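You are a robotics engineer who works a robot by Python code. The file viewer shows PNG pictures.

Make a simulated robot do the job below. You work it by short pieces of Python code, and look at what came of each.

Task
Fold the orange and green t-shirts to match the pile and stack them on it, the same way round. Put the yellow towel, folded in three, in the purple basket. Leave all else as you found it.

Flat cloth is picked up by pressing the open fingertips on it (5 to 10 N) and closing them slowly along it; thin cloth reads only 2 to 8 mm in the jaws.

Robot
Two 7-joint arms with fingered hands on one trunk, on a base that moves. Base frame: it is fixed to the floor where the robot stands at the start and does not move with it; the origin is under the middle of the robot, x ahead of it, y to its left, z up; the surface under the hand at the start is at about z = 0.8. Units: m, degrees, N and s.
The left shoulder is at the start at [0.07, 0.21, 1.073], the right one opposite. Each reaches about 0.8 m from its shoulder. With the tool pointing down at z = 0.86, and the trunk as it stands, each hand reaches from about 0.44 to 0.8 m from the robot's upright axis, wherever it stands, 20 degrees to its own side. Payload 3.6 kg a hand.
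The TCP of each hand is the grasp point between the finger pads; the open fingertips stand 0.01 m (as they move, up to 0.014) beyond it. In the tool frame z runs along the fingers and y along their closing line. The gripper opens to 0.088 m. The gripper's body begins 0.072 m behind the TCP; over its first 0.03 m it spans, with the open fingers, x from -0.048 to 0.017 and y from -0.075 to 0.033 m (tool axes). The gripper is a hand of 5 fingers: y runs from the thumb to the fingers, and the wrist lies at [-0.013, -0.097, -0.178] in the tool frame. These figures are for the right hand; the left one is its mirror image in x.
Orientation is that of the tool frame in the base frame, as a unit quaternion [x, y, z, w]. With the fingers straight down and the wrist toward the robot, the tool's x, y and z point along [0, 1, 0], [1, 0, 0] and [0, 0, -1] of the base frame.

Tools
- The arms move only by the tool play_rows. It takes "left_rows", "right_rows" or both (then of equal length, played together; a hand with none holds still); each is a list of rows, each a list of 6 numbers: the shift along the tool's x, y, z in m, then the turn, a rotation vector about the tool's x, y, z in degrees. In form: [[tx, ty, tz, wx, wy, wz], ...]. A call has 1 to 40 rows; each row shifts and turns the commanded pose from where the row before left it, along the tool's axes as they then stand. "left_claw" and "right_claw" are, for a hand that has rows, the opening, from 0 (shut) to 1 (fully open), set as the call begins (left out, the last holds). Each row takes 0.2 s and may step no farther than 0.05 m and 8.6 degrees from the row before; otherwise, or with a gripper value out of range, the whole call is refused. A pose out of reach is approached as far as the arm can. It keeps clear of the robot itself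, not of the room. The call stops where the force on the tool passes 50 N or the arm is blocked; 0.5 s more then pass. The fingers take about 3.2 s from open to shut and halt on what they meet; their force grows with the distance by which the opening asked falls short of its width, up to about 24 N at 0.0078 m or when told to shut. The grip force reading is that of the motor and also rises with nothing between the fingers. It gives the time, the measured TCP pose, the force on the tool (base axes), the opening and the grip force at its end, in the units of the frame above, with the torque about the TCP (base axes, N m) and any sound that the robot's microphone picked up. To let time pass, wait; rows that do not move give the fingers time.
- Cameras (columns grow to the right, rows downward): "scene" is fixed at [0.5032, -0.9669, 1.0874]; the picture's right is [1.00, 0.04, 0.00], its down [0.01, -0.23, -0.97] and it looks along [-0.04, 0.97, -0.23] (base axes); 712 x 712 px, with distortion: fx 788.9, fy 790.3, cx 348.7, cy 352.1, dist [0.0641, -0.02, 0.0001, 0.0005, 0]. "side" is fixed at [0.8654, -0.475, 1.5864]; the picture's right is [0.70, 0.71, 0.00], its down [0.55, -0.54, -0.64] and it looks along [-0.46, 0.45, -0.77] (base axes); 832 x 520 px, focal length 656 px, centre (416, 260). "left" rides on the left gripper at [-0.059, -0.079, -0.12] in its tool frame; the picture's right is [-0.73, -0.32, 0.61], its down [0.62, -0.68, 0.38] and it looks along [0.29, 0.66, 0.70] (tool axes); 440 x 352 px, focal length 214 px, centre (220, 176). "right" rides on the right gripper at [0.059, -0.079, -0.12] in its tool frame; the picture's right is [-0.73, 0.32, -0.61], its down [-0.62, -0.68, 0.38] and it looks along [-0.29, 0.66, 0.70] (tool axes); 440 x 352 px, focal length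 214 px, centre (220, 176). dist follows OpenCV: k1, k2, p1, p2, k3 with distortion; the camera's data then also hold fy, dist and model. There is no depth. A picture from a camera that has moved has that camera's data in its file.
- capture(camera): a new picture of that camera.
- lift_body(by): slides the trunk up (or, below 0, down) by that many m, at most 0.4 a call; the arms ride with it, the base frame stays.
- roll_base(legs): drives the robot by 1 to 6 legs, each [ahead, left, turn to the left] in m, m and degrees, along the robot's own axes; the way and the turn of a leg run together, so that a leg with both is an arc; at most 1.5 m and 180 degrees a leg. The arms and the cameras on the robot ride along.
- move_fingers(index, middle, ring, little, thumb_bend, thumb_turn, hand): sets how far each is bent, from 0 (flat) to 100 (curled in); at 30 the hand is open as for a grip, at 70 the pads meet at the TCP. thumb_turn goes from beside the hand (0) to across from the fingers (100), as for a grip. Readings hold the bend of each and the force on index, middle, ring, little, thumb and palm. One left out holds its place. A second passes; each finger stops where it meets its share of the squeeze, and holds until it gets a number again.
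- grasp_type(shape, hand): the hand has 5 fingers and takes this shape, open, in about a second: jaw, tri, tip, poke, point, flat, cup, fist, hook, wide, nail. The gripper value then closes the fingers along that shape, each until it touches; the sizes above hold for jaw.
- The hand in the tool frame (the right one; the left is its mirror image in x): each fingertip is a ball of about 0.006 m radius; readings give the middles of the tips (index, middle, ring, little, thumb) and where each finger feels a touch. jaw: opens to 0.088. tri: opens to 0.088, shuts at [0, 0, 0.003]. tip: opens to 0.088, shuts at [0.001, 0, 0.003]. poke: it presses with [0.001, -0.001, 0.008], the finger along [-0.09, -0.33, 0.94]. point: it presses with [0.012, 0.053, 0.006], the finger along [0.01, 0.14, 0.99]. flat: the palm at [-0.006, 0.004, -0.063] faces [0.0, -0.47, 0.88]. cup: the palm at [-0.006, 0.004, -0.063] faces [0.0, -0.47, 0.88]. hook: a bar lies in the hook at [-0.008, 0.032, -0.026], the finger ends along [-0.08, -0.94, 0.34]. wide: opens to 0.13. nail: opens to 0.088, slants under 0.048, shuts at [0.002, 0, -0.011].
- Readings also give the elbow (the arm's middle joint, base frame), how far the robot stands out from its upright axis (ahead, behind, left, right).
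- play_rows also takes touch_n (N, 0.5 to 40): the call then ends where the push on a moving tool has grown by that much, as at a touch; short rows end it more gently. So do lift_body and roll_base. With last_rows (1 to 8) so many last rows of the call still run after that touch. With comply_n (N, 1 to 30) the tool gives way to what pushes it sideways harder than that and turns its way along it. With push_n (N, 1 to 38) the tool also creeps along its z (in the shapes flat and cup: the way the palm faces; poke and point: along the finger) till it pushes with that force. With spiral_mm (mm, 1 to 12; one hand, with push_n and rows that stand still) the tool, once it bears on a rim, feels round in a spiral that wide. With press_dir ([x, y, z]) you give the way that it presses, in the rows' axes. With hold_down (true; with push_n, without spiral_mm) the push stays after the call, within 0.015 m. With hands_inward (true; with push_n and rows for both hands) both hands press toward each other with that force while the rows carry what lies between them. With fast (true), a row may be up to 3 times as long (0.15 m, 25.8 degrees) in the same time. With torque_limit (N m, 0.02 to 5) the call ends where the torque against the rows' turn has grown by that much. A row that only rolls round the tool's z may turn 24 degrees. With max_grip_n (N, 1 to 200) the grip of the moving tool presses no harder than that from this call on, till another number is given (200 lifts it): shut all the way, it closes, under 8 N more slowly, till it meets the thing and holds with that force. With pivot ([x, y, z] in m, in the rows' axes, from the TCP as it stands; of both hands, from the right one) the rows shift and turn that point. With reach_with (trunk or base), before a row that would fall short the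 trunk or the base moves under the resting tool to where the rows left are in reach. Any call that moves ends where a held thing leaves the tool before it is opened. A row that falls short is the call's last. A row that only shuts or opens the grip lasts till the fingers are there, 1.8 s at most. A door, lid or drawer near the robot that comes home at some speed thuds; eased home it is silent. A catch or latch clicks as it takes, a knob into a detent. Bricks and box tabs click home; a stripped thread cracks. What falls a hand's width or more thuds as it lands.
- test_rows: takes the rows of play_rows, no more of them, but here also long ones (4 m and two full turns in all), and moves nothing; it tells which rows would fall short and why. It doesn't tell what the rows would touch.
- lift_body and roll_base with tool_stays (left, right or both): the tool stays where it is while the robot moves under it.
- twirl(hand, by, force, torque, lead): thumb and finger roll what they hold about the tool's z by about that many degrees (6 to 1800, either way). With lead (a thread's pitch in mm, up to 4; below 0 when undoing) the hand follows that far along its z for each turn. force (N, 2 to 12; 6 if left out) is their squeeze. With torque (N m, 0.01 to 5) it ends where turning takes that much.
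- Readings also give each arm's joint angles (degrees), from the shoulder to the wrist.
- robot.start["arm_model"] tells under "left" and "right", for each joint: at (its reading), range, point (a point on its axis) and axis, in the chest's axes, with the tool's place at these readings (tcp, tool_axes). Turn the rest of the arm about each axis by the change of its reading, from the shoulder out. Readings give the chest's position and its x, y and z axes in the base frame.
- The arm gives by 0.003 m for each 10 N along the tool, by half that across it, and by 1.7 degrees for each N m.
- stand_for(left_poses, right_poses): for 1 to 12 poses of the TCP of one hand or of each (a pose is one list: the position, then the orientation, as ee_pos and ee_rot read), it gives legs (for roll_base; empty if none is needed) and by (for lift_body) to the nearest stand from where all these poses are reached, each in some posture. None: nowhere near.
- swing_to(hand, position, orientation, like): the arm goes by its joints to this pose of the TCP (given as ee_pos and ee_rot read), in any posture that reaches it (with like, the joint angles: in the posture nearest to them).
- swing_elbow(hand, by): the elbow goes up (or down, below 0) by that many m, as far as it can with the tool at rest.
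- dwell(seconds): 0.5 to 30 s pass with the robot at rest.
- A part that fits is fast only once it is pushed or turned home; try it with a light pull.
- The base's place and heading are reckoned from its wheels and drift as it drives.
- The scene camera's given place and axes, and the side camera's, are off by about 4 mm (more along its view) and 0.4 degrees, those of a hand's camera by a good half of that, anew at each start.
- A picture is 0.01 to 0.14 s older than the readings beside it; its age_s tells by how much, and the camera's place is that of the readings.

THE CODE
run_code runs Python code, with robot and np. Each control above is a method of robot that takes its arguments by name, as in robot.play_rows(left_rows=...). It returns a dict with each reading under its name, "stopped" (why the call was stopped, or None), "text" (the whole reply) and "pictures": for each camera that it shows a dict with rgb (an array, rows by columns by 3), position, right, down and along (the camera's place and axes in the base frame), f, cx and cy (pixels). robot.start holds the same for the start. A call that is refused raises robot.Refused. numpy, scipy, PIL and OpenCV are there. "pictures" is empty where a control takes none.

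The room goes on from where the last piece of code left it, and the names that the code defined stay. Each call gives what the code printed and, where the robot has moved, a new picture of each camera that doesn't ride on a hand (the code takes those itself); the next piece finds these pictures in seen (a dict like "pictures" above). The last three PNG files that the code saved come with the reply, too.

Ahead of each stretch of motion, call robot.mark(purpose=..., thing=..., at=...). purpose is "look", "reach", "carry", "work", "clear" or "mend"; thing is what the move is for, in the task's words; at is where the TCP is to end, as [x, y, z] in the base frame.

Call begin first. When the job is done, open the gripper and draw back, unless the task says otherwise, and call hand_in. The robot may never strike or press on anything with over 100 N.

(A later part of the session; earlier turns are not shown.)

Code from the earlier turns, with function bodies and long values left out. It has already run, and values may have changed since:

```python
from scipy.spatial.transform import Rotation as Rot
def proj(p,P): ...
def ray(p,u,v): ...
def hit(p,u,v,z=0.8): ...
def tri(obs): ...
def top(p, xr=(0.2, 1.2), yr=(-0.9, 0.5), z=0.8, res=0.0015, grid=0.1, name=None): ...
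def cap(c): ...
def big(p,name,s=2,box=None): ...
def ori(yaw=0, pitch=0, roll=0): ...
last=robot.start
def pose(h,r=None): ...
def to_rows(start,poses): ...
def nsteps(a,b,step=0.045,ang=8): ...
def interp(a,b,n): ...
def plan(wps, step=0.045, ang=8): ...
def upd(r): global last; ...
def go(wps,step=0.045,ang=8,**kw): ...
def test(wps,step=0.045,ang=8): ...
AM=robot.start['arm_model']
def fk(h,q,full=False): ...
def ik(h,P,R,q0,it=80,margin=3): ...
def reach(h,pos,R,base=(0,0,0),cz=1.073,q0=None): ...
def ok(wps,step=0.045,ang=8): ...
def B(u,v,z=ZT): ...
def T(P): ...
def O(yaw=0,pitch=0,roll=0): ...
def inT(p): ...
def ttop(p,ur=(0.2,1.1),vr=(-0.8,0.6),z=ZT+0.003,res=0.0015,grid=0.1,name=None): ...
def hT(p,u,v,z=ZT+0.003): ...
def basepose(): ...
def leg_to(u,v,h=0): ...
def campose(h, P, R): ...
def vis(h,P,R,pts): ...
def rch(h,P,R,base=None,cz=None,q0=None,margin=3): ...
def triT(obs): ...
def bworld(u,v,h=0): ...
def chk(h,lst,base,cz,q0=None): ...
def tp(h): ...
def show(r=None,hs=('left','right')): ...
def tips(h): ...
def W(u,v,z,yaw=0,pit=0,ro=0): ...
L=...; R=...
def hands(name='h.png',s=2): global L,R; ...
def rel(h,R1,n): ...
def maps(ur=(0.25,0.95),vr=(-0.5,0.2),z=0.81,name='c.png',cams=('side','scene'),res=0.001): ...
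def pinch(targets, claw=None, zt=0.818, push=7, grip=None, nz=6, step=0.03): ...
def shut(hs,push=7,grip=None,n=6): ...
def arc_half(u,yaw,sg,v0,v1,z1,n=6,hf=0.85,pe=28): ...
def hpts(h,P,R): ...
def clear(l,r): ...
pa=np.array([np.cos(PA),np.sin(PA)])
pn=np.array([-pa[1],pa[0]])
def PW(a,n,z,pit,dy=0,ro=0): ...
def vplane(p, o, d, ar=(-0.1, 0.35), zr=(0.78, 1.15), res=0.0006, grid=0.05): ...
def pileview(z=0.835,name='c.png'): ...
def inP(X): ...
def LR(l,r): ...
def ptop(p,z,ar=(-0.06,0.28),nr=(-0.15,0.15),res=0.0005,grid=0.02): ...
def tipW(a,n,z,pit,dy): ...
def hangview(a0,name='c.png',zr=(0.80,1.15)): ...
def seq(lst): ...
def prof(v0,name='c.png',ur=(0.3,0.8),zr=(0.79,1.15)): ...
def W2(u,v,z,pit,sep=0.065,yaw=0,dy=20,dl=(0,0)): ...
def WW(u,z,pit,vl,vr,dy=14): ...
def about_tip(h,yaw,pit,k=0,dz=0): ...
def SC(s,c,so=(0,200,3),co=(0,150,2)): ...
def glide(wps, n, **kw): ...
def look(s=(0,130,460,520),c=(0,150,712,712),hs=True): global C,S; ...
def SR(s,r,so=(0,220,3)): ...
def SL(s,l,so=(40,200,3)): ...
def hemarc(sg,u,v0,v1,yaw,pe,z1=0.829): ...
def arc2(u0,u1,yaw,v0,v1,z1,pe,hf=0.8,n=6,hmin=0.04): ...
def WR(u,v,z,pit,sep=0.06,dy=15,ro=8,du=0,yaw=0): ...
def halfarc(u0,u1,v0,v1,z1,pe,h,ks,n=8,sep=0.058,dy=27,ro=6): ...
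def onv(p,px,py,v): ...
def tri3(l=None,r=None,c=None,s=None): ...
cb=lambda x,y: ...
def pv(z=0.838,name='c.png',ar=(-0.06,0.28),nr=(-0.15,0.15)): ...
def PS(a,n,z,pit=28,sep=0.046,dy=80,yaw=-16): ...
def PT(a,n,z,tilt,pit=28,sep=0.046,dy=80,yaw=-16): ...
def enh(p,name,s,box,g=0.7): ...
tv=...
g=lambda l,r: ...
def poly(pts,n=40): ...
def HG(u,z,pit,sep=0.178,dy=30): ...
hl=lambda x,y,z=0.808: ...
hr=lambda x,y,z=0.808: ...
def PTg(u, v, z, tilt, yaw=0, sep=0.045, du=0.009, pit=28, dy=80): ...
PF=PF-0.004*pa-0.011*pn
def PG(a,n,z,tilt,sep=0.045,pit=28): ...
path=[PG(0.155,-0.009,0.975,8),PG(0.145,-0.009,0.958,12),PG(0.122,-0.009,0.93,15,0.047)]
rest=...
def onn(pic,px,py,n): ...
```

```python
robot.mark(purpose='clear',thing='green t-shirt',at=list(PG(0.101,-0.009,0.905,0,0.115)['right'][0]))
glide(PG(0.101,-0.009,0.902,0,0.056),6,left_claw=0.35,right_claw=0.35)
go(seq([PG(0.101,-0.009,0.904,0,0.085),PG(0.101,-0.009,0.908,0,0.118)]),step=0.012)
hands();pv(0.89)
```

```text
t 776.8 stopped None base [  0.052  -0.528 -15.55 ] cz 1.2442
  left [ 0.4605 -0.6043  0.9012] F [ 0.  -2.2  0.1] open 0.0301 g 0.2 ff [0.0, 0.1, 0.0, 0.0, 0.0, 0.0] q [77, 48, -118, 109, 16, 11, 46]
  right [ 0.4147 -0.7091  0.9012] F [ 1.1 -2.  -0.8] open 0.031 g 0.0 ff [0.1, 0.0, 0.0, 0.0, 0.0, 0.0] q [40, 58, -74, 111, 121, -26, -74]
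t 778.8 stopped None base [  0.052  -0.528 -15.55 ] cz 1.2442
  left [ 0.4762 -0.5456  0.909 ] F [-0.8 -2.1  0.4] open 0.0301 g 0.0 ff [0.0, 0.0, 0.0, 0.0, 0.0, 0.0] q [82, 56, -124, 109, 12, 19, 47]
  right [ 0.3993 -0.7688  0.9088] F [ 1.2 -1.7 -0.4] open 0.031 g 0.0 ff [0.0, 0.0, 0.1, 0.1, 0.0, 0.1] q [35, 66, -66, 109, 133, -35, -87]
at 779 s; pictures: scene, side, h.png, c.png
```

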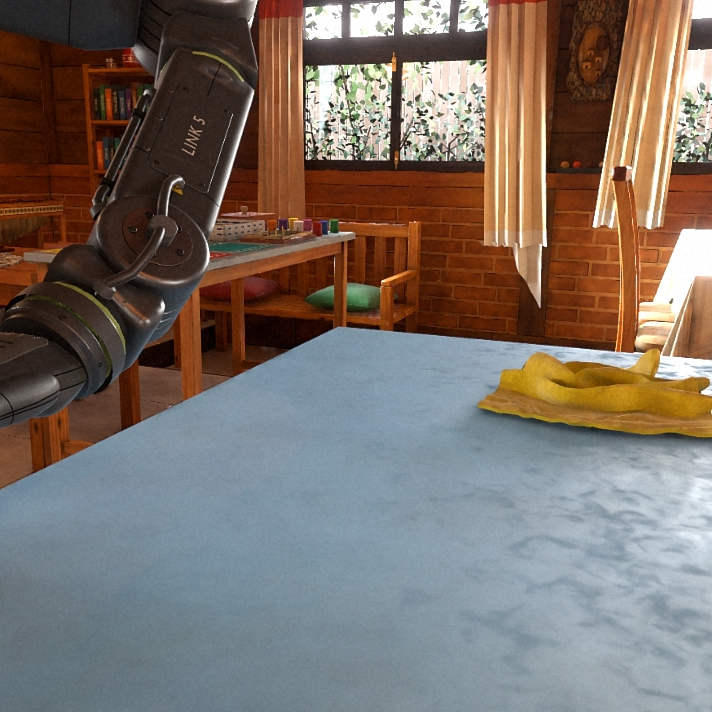

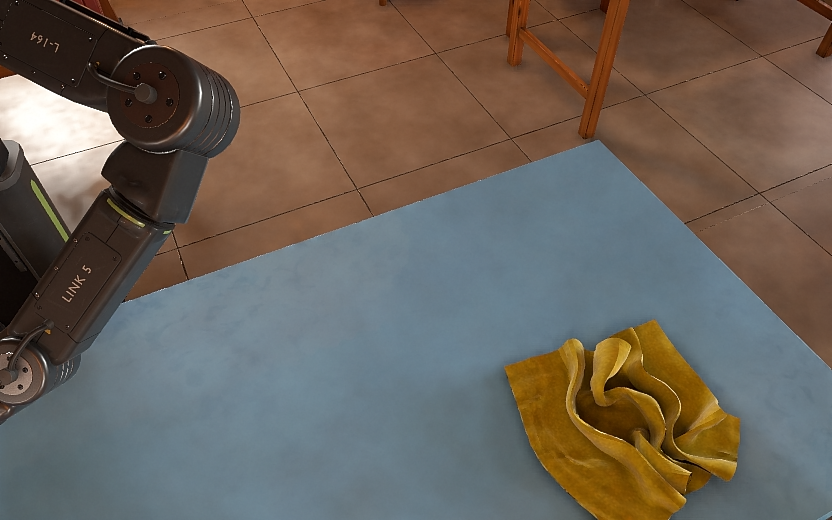

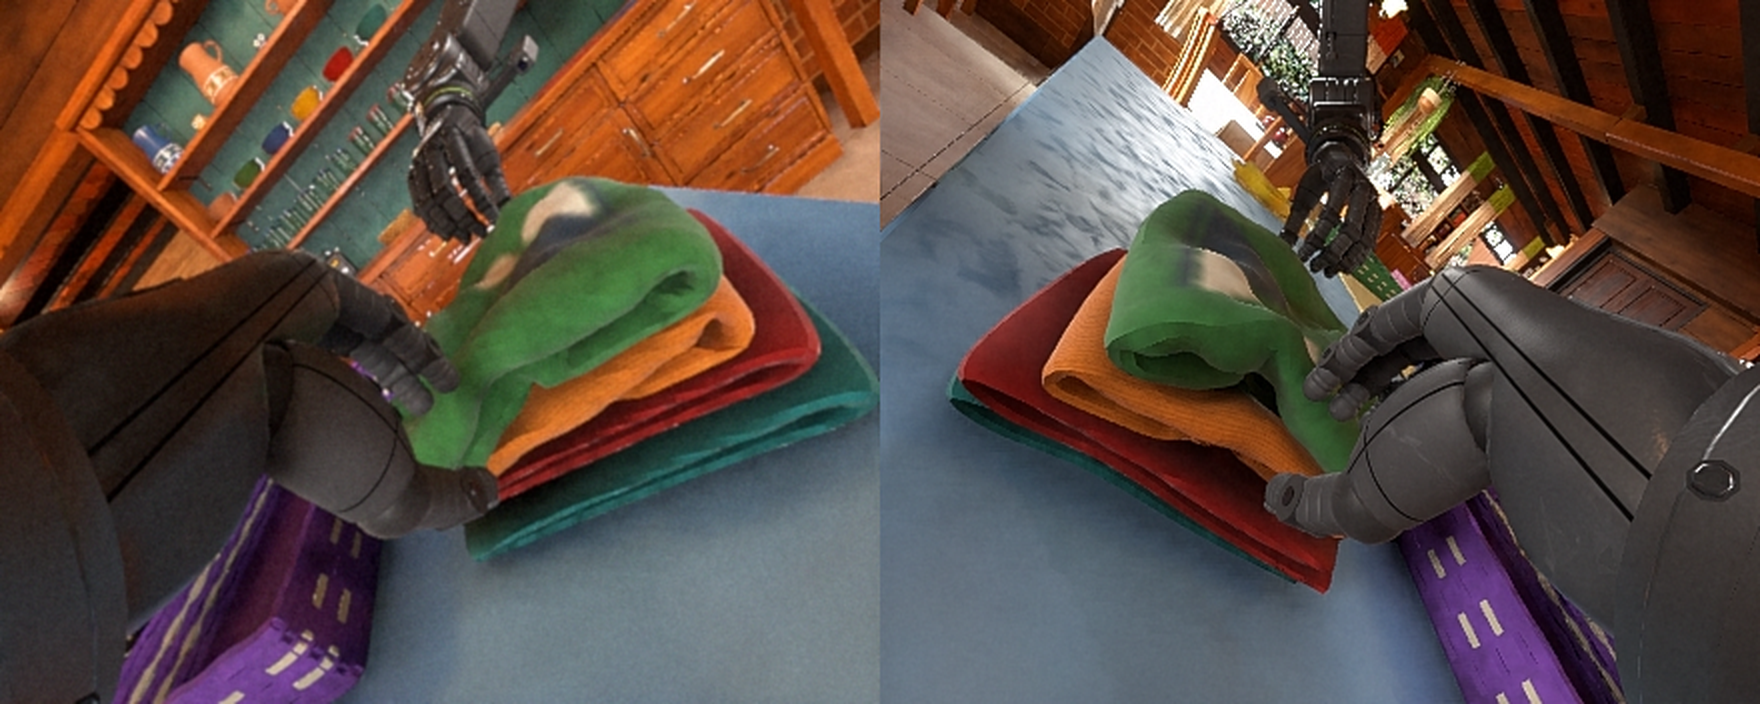

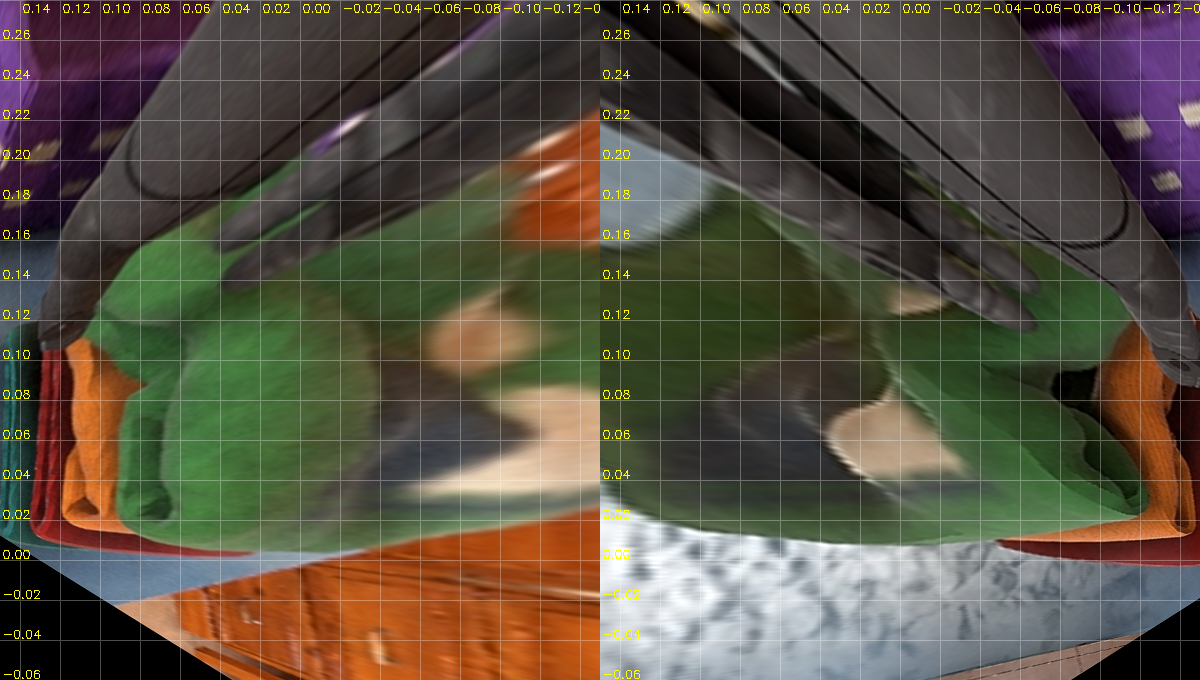

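```python
w1=PS(0.09,-0.009,0.96,22,0.125,70,-14.6);w2=PS(0.04,-0.009,1.0,-8,0.125,40,-14.6)
robot.mark(purpose='clear',thing='green t-shirt',at=list(w2['right'][0]))
if ok(seq([w1,w2])):
    go(seq([w1,w2]),step=0.03,ang=7)
    hands();pv(0.895)
```

```text
left hand would fall short: row 8 (row 8: joint 4 at its end (1 is at the shoulder); short by 0.01 m and 6.0 degrees; the last pose is in reach with the trunk moved by 0.05 m; with reach_with the robot looks for a place from which the rows are in reach)
right hand would fall short: row 8 (row 8: joint 4 at its end (1 is at the shoulder); short by 0.007 m and 4.0 degrees; the last pose is in reach with the trunk moved by 0.05 m; with reach_with the robot looks for a place from which the rows are in reach)
at 779 s; pictures: scene, side
```

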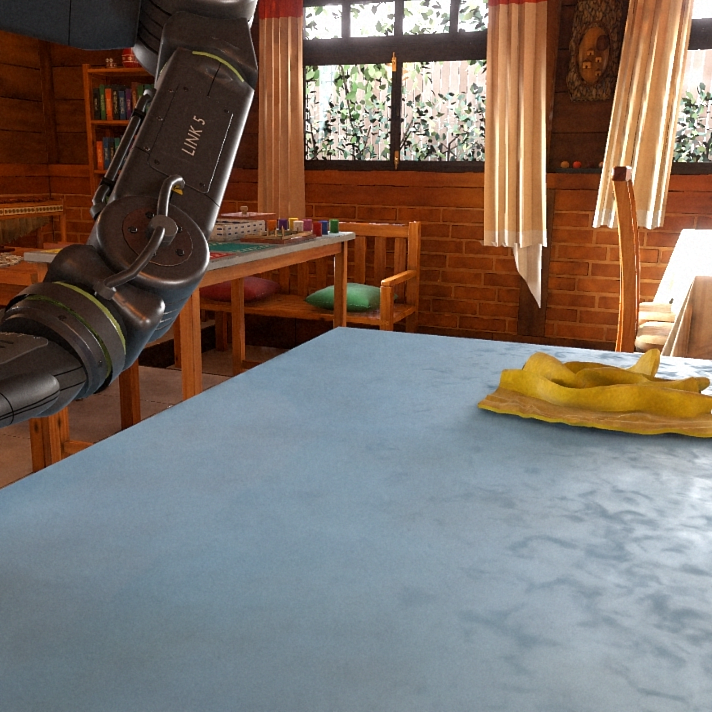

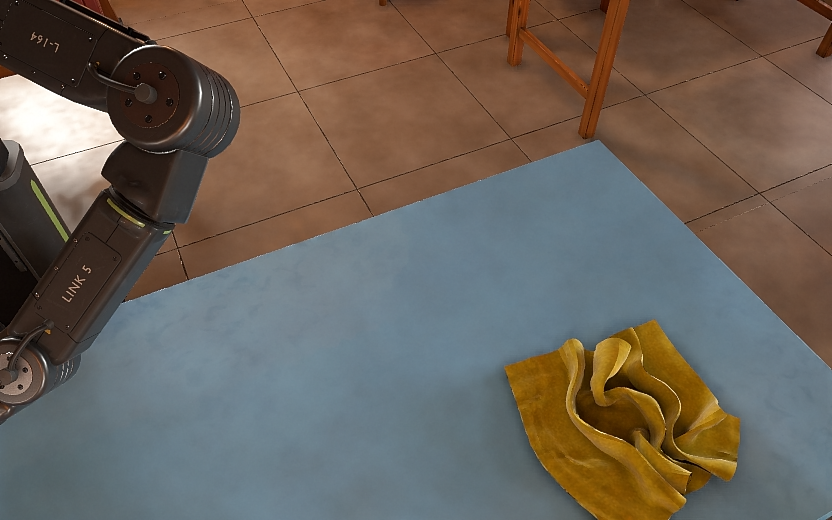

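```python
w1=PS(0.095,-0.009,0.96,22,0.125,70,-14.6);w2=PS(0.075,-0.009,1.0,-10,0.125,45,-14.6)
robot.mark(purpose='clear',thing='green t-shirt',at=list(w2['right'][0]))
if ok(seq([w1,w2])):
    go(seq([w1,w2]),step=0.03,ang=7)
    hands();pv(0.895)
```

```text
t 782.3 stopped None base [  0.052  -0.528 -15.55 ] cz 1.2444
  left [ 0.4445 -0.5299  0.9992] F [ 0.  -0.3  0. ] open 0.0301 g 0.0 ff [0.0, 0.1, 0.0, 0.0, 0.0, 0.0] q [120, 42, -135, 136, 61, -41, 60]
  right [ 0.3814 -0.772   0.9999] F [0.4 0.  0.3] open 0.031 g 0.1 ff [0.1, 0.1, 0.0, 0.0, 0.1, 0.1] q [69, 63, -78, 136, 65, -67, 29]
at 782 s; pictures: scene, side, h.png, c.png
```

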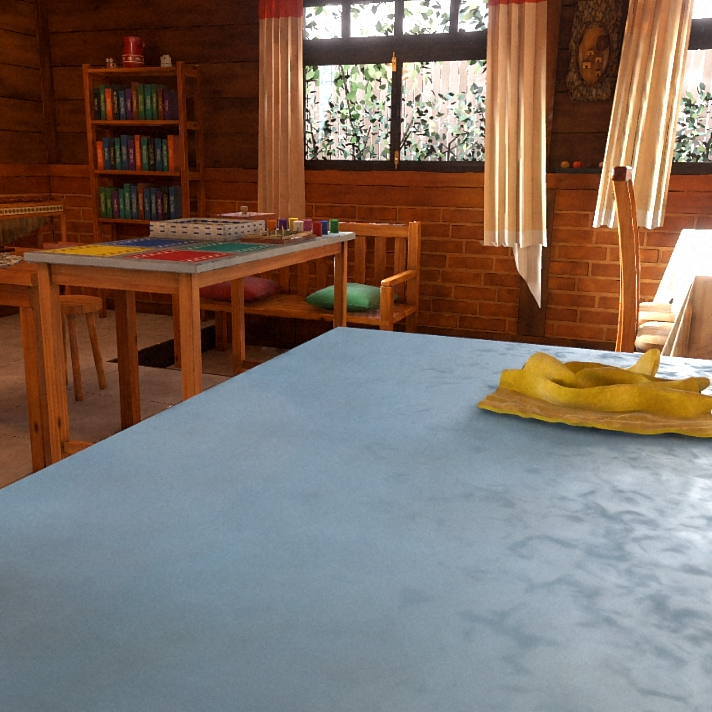

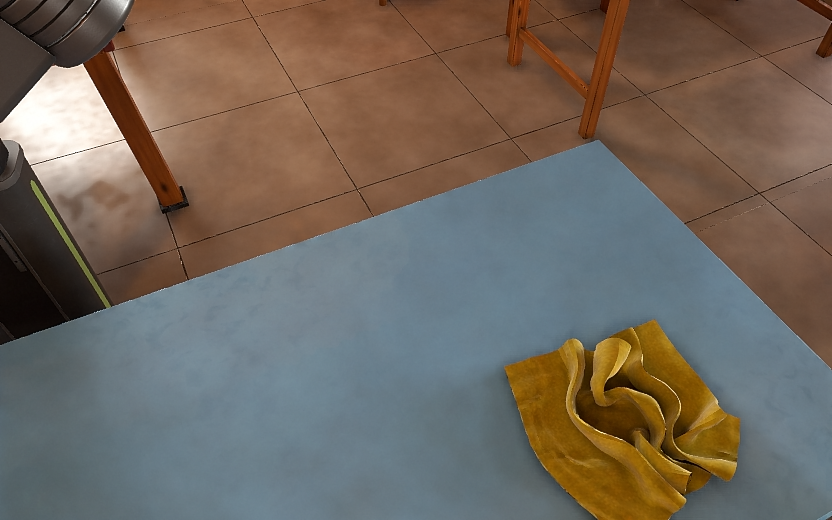

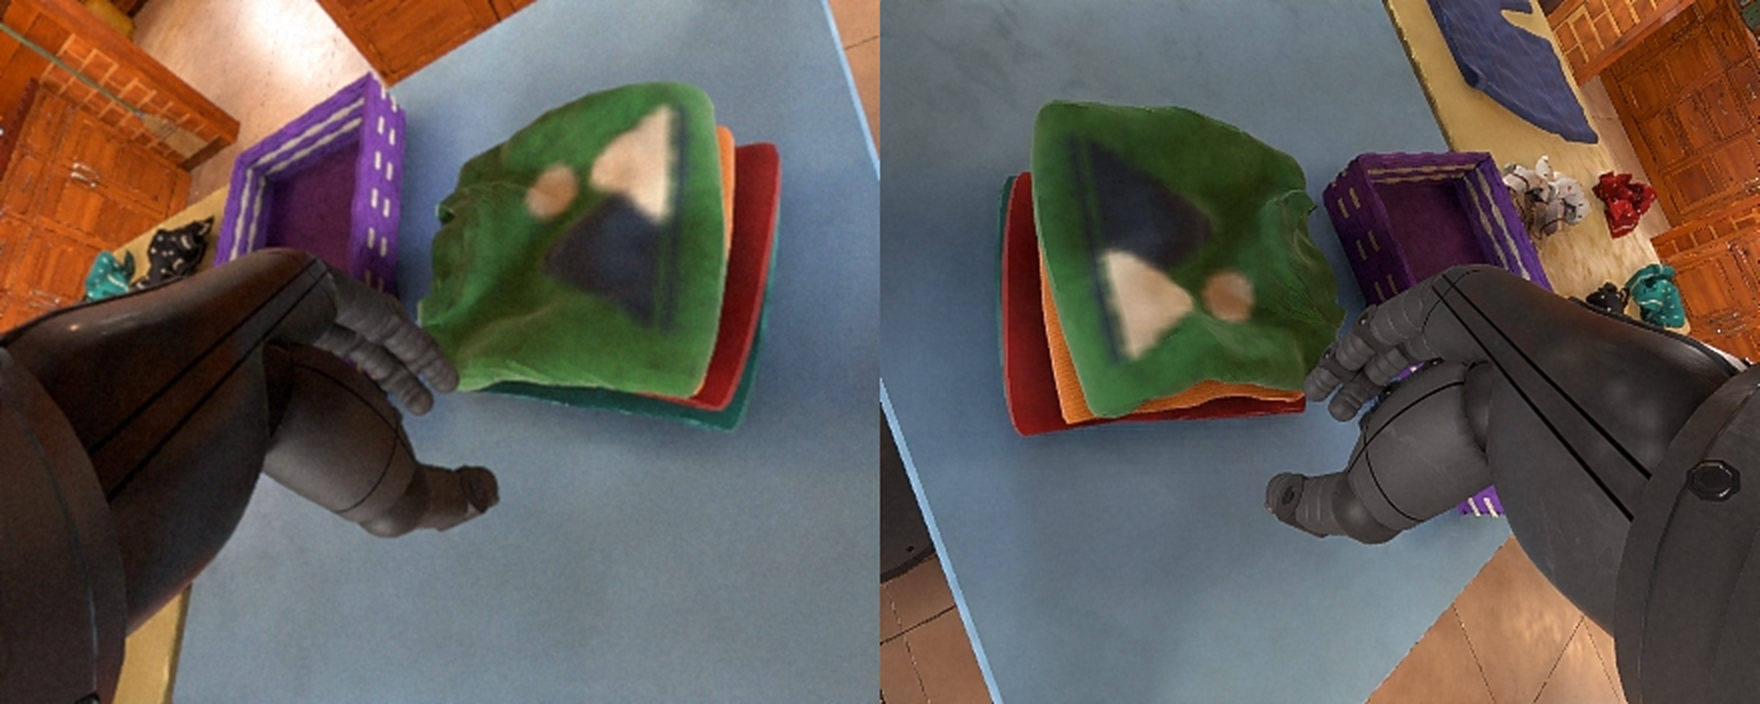

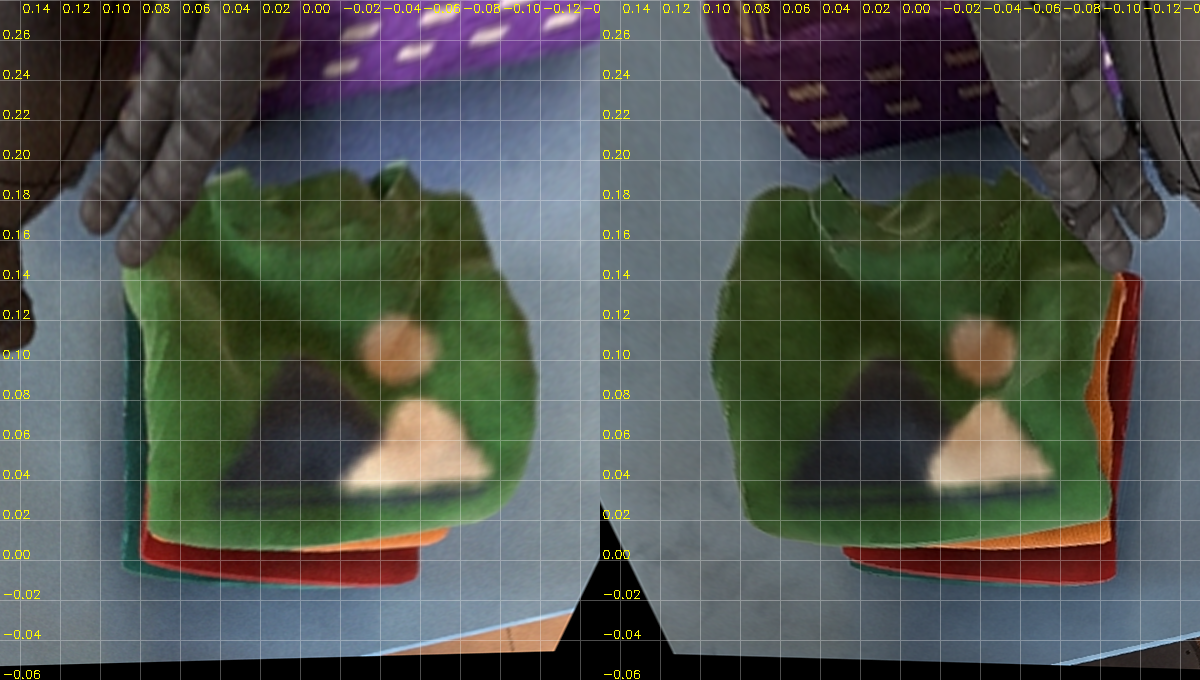

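```python
for nm,(l,r) in dict(sun=((552,192),(1228,296)),creamR=((668,105),(1133,360)),creamApex=((591,175),(1193,302)),creamL=((665,220),(1107,250)),darkApex=((546,265),(1212,230)),darkL=((652,325),(1090,140))).items():
    X,e=LR(l,r);print(nm,inP(X),e)
enh(L,'a.png',4,(190,25,410,235),0.7);enh(R,'b.png',4,(45,35,265,235),0.7)
```

```text
sun [ 0.1016 -0.0438  0.901 ] [0.0001 0.0001]
creamR [ 0.0393 -0.0811  0.9103] [0.0009 0.0009]
creamApex [ 0.0773 -0.0489  0.9048] [0.0005 0.0005]
creamL [ 0.0359 -0.017   0.9005] [0.0017 0.0017]
darkApex [0.1007 0.0034 0.8953] [0.0013 0.0013]
darkL [0.034  0.0443 0.908 ] [0.0015 0.0015]
at 782 s; pictures: a.png, b.png
```

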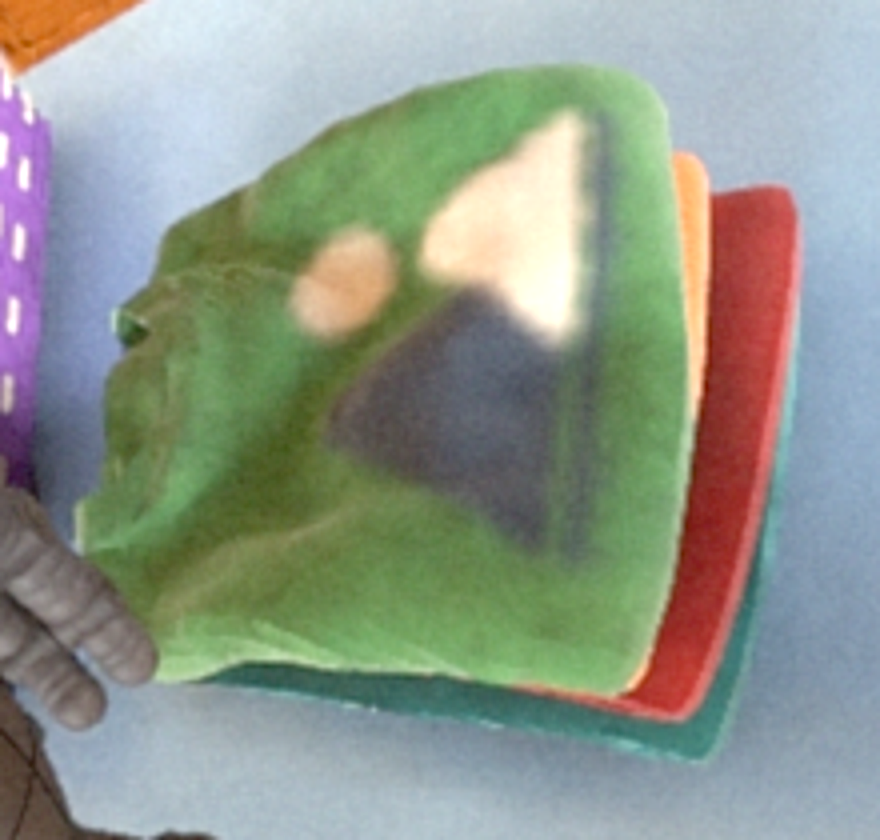

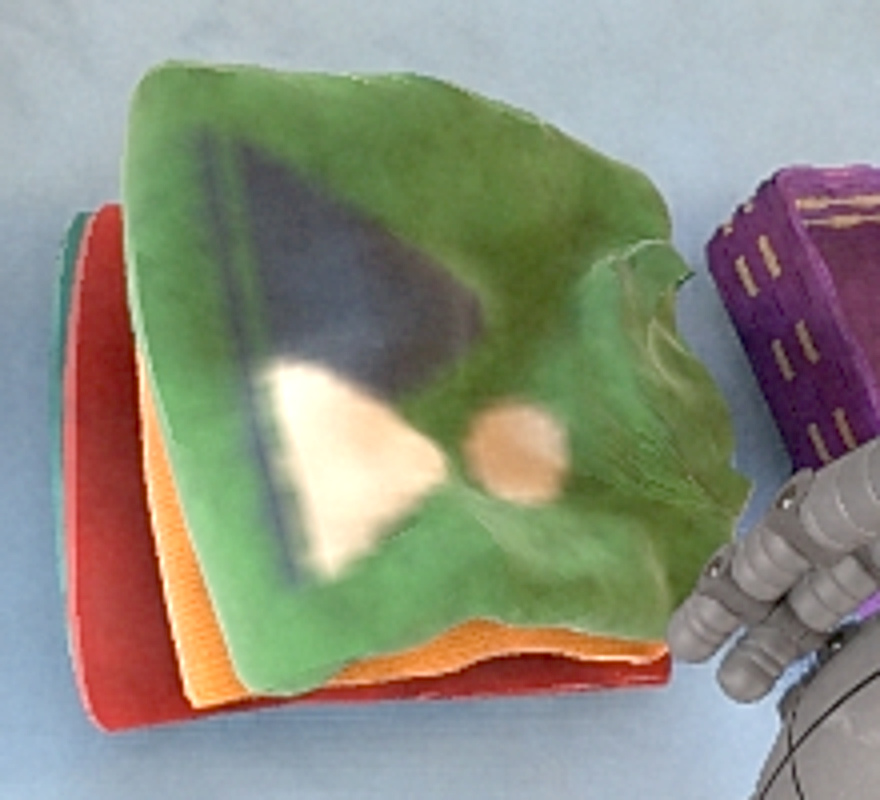

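```python
enh(L,'a.png',6,(95,25,215,165),0.7);enh(R,'b.png',6,(210,65,350,175),0.7)
tv((0.58,1.0),(-1.02,-0.5),0.87,0.001,[L,R],'c.png',0.05)
```

```text
at 782 s; pictures: a.png, b.png, c.png
```

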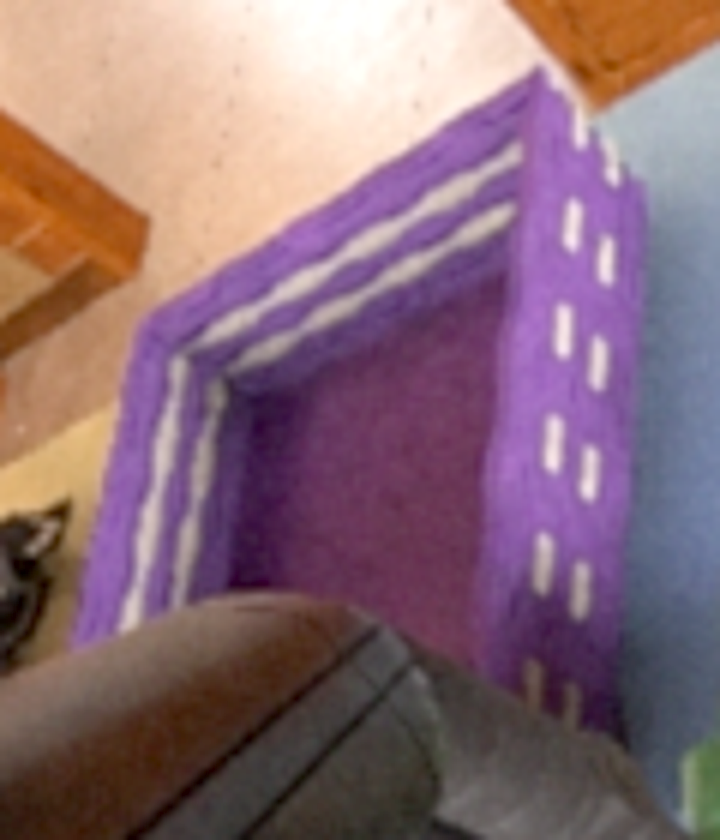

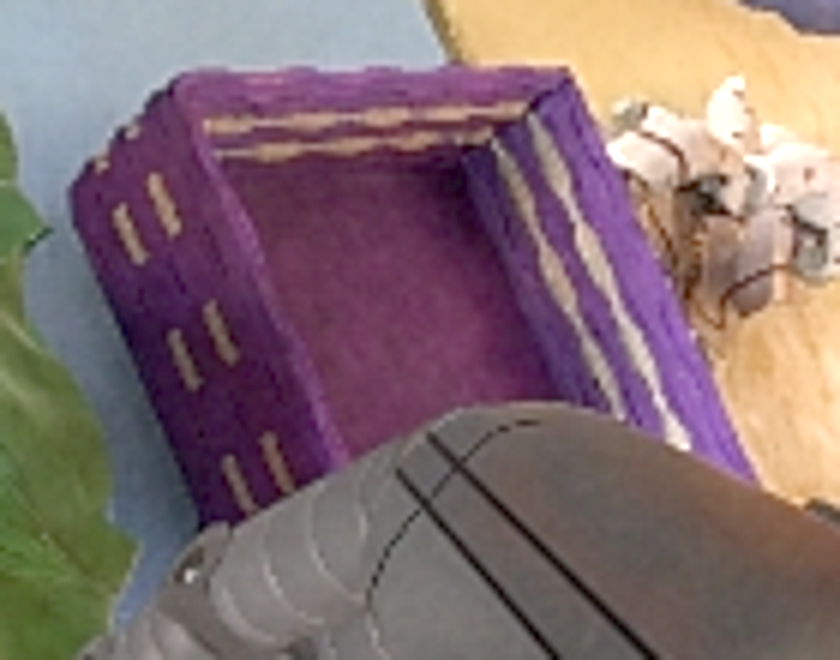

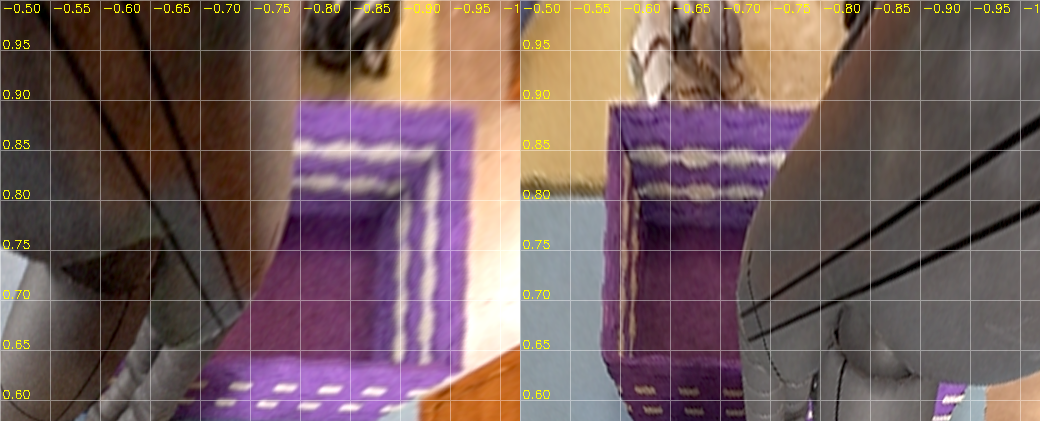

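```python
S=cap('scene');C=cap('side')
enh(C,'a.png',4,(490,305,760,520),0.8);enh(S,'b.png',5,(465,335,712,450),0.8)
tv((0.55,0.98),(0.03,0.5),0.808,0.0005,[C],'c.png',0.05)
```

```text
at 782 s; pictures: a.png, b.png, c.png
```

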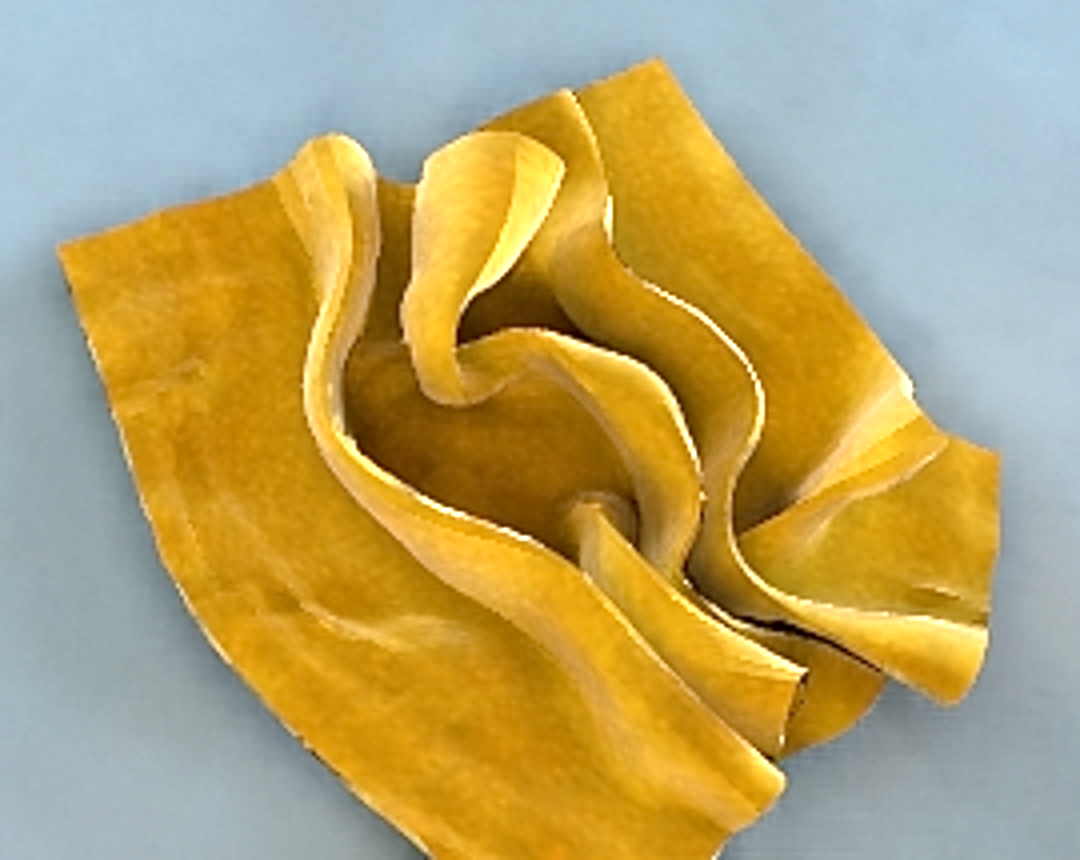

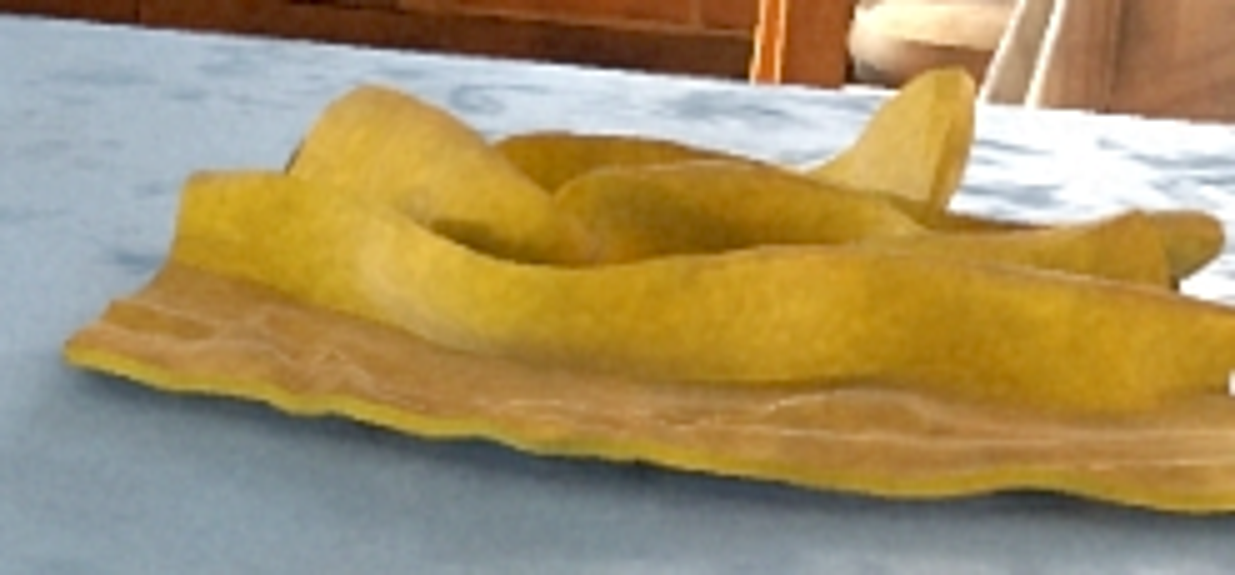

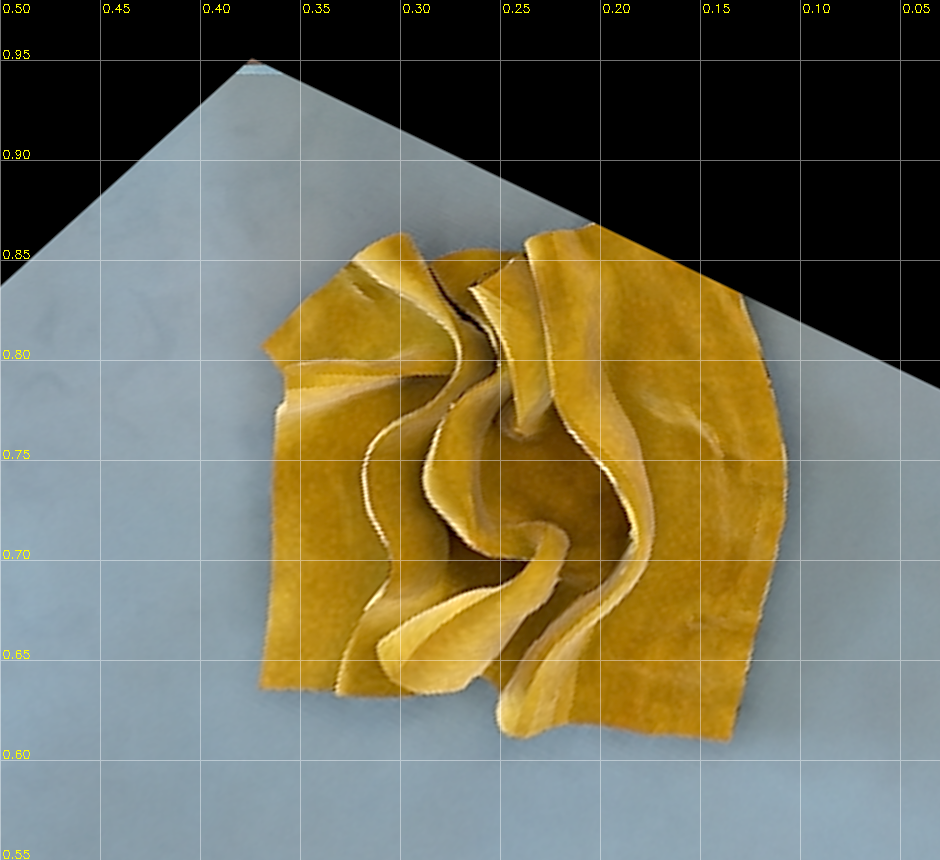

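```python
print(AM['left'].keys())
for h in AM: print(h,AM[h].get('range'),AM[h]['at'])
import time
t0=time.time()
for cz in (1.08,1.15):
  for base in [(0.11,0.10,15),(0.11,0.17,25),(0.11,0.10,30),(0.11,0.2,35),(0.11,0.10,40),(0.11,0.0,40)]:
    sl=''.join(chk('left',[(0.645,0.155,0.813,y,2)],base,cz,AM['left']['at'])[0] for y in (0,15,30,45,60,75))
    sr=''.join(chk('right',[(0.86,0.165,0.813,y,2)],base,cz,AM['right']['at'])[0] for y in (15,30,45,60,75,90,105))
    print(cz,base,sl,sr,round(time.time()-t0,1))
```

```text
dict_keys(['at', 'range', 'point', 'axis', 'slides', 'tcp', 'tool_axes'])
left [[-66.0, 170.0], [-23.0, 147.0], [-147.0, 147.0], [2.0, 144.0], [-164.0, 164.0], [-81.0, 81.0], [-172.0, 172.0]] [136.07, 43.6, -120.22, 128.3, 79.98, -67.14, 85.05]
right [[-66.0, 170.0], [-23.0, 147.0], [-147.0, 147.0], [2.0, 144.0], [-164.0, 164.0], [-81.0, 81.0], [-172.0, 172.0]] [143.59, 61.59, -124.49, 116.82, 87.97, -68.96, 53.17]
1.08 (0.11, 0.1, 15) ####.. ###.... 0.2
1.08 (0.11, 0.17, 25) #..... #####.. 0.5
1.08 (0.11, 0.1, 30) ##.... #####.. 0.7
1.08 (0.11, 0.2, 35) ...... ######. 0.9
1.08 (0.11, 0.1, 40) ...... ######. 1.1
1.08 (0.11, 0.0, 40) ###... #####.. 1.4
1.15 (0.11, 0.1, 15) ####.. ##..... 1.6
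1.15 (0.11, 0.17, 25) #..... ####... 1.8
1.15 (0.11, 0.1, 30) ##.... ####... 2.0
1.15 (0.11, 0.2, 35) ...... #####.. 2.2
1.15 (0.11, 0.1, 40) ...... #####.. 2.5
1.15 (0.11, 0.0, 40) ##.... #####.. 2.7
at 782 s; pictures: none, as the robot has not moved
```

```python
# column outline from the earlier side picture (base at u .116, v -.199)
for z in (0.6,0.7,0.8,0.9):
    print(z,np.round(hT(C,150,290,z),3),np.round(hT(C,250,260,z),3),'|',np.round(hT(C,78,170,z),3),np.round(hT(C,220,130,z),3))
def qp(w): return list(w[0])+list(w[1].as_quat())
r=robot.stand_for(left_poses=[qp(W(0.645,0.155,0.813,25,2))],right_poses=[qp(W(0.86,0.165,0.813,60,2))]);print(r.get('text'))
def armpts(h,q,base,cz):
    p,Rm,pts,axs=fk(h,q,True);Rb=Rot.from_euler('z',base[2],degrees=True)
    return Rb.apply(np.vstack([pts,p]))+[base[0],base[1],cz]
def segd(a,b,c,d):
    t=np.linspace(0,1,25)[:,None];P=a+t*(b-a);Q=c+t*(d-c);return np.linalg.norm(P[:,None]-Q[None],axis=2).min()
for cz in (1.08,1.12):
  for base in [(0.10,0.07,22),(0.10,0.03,25),(0.10,0.0,30),(0.10,0.07,28)]:
    for yl_,yr_ in ((20,60),(35,60)):
        ql,el=reach('left',B(0.645,0.155,0.813),O(yl_,2),bworld(*base),cz);qr,er=reach('right',B(0.855,0.165,0.813),O(yr_,2),bworld(*base),cz,last['right_joint angles'])
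        a=armpts('left',ql,base,cz);b=armpts('right',qr,base,cz)
        d=min(segd(a[i],a[j],b[k],b[l]) for i,j in ((3,5),(5,7)) for k,l in ((3,5),(5,7)))
        print(cz,base,yl_,yr_,np.round(ql),round(el,3),np.round(qr),round(er,3),'d',round(d,3))
```

```text
0.6 [ 0.081 -0.299  0.6  ] [ 0.092 -0.108  0.6  ] | [-0.325 -0.376  0.6  ] [-0.324 -0.058  0.6  ]
0.7 [ 0.172 -0.286  0.7  ] [ 0.181 -0.115  0.7  ] | [-0.193 -0.356  0.7  ] [-0.193 -0.069  0.7  ]
0.8 [ 0.262 -0.274  0.8  ] [ 0.27  -0.121  0.8  ] | [-0.062 -0.335  0.8  ] [-0.061 -0.081  0.8  ]
0.9 [ 0.352 -0.26   0.9  ] [ 0.359 -0.128  0.9  ] | [ 0.07  -0.314  0.9  ] [ 0.07  -0.092  0.9  ]
legs: [[0.075, 0.675, 0.0], [0.0, 0.0, 15.0]]
by: -0.2
1.08 (0.1, 0.07, 22) 20 60 [  92.   -5. -110.   80.   54.  -70.   96.] 0.0 [ 78.  10. -56.  11.  86. -55. -49.] 0.002 d 0.14
1.08 (0.1, 0.07, 22) 35 60 [  96.  -11. -115.   74.   63.  -75.  108.] 0.0 [ 78.  10. -56.  11.  86. -55. -49.] 0.002 d 0.114
1.08 (0.1, 0.03, 25) 20 60 [  90.   -2. -108.   80.   52.  -68.   91.] 0.0 [ 79.   9. -57.   8.  86. -54. -48.] 0.004 d 0.148
1.08 (0.1, 0.03, 25) 35 60 [  94.   -9. -114.   75.   60.  -73.  104.] 0.0 [ 79.   9. -57.   8.  86. -54. -48.] 0.004 d 0.122
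1.08 (0.1, 0.0, 30) 20 60 [  87.   -4. -104.   76.   50.  -67.   84.] 0.0 [ 75.  18. -61.  23.  84. -53. -36.] 0.0 d 0.178
1.08 (0.1, 0.0, 30) 35 60 [  91.  -10. -110.   71.   57.  -72.   98.] 0.0 [ 75.  18. -61.  23.  84. -53. -36.] 0.0 d 0.152
1.08 (0.1, 0.07, 28) 20 60 [  88.  -12. -106.   73.   52.  -70.   89.] 0.0 [ 72.  30. -64.  39.  88. -54. -33.] 0.0 d 0.184
1.08 (0.1, 0.07, 28) 35 60 [  91.  -18. -111.   66.   59.  -75.  102.] 0.0 [ 72.  30. -64.  39.  88. -54. -33.] 0.0 d 0.158
1.12 (0.1, 0.07, 22) 20 60 [  84.   -4. -107.   77.   46.  -71.   94.] 0.0 [ 76.   7. -59.   5.  92. -52. -56.] 0.015 d 0.134
1.12 (0.1, 0.07, 22) 35 60 [  88.  -11. -113.   71.   55.  -76.  108.] 0.0 [ 76.   7. -59.   5.  92. -52. -56.] 0.015 d 0.11
1.12 (0.1, 0.03, 25) 20 60 [  82.   -2. -105.   77.   44.  -69.   89.] 0.0 [ 76.   7. -61.   5.  92. -50. -52.] 0.017 d 0.145
1.12 (0.1, 0.03, 25) 35 60 [  86.   -9. -112.   72.   52.  -74.  104.] 0.0 [ 76.   7. -61.   5.  92. -50. -52.] 0.017 d 0.12
1.12 (0.1, 0.0, 30) 20 60 [  79.   -4. -101.   73.   43.  -67.   82.] 0.0 [ 75.  11. -56.   7.  86. -49. -49.] 0.005 d 0.158
1.12 (0.1, 0.0, 30) 35 60 [  83.  -10. -108.   68.   49.  -73.   97.] 0.0 [ 75.  11. -56.   7.  86. -49. -49.] 0.005 d 0.132
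1.12 (0.1, 0.07, 28) 20 60 [  79.  -12. -103.   69.   44.  -70.   87.] 0.0 [ 69.  27. -60.  33.  87. -51. -39.] 0.0 d 0.174
1.12 (0.1, 0.07, 28) 35 60 [  82.  -18. -108.   62.   50.  -76.  100.] 0.0 [ 69.  27. -60.  33.  87. -51. -39.] 0.0 d 0.148
at 782 s; pictures: scene, side
```

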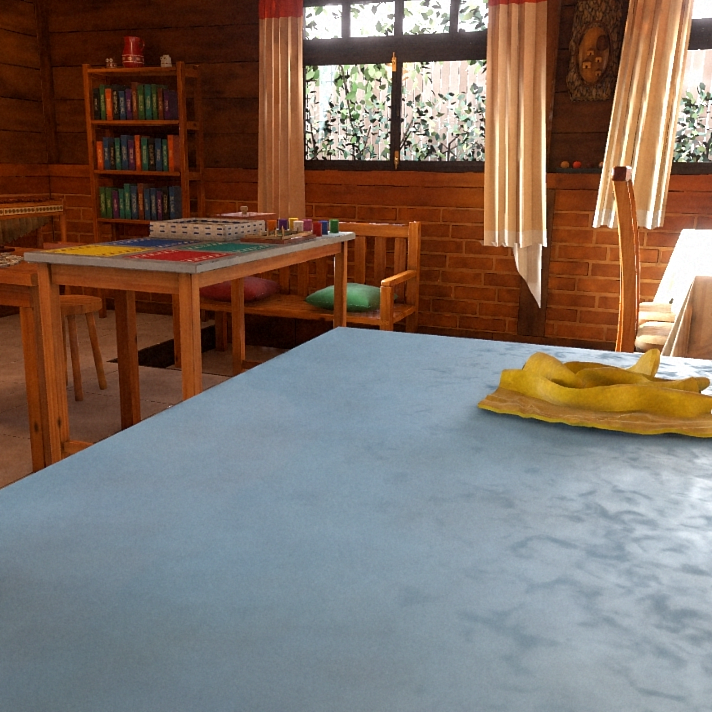

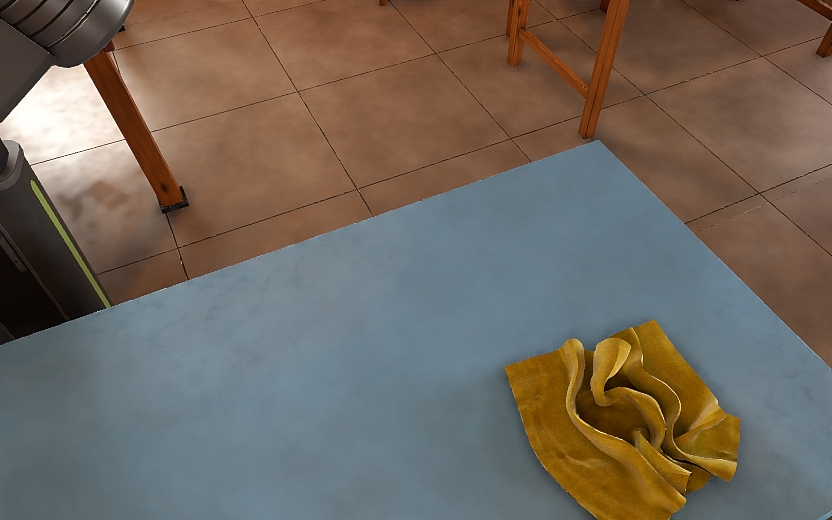

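```python
def legs_to(pts):
    b=basepose().copy();out=[];umax=b[0]
    for (u,v,h) in pts:
        d=Rot.from_euler('z',-b[2],degrees=True).apply([u-b[0],v-b[1],0]);th=np.radians(h-b[2])
        d=Rot.from_euler('z',-th/2).apply(d)/np.sinc(th/2/np.pi)
        x=np.array([b[0],b[1],0.])
        for k in range(50):
            x+=Rot.from_euler('z',np.radians(b[2])+th*(k+.5)/50).apply(d)/50;umax=max(umax,x[0])
        out.append([float(d[0]),float(d[1]),float(h-b[2])]);b=np.array([u,v,h])
    return out,umax
lg,um=legs_to([(0.035,-0.22,7),(0.10,0.06,29)]);print(lg,um)
lg1,um1=legs_to([(0.10,0.06,29)]);print(lg1,um1)
robot.mark(purpose='reach',thing='yellow towel',at=list(B(0.86,0.165,0.815)))
upd(robot.roll_base(legs=lg));show()
hands()
```

```text
[[-0.040034025239088576, 0.308361157943341, 22.549999999999997], [0.14925865719249673, 0.24772874466161723, 22.0]] 0.10000015972134182
[[0.11974949715526224, 0.5936387482699584, 44.55]] 0.13643326170738507
t 786.2 stopped None base [ 0.106  0.051 28.05 ] cz 1.2444
  left [0.3904 0.3169 1.0001] F [-1.  -0.2 -0.5] open 0.0301 g 0.0 ff [0.0, 0.0, 0.0, 0.0, 0.1, 0.0] q [120, 42, -135, 136, 61, -41, 60]
  right [0.5105 0.0971 1.0002] F [0.5 0.1 0.2] open 0.031 g 0.0 ff [0.1, 0.0, 0.0, 0.0, 0.0, 0.0] q [69, 63, -78, 136, 65, -67, 29]
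at 786 s; pictures: scene, side, h.png
```

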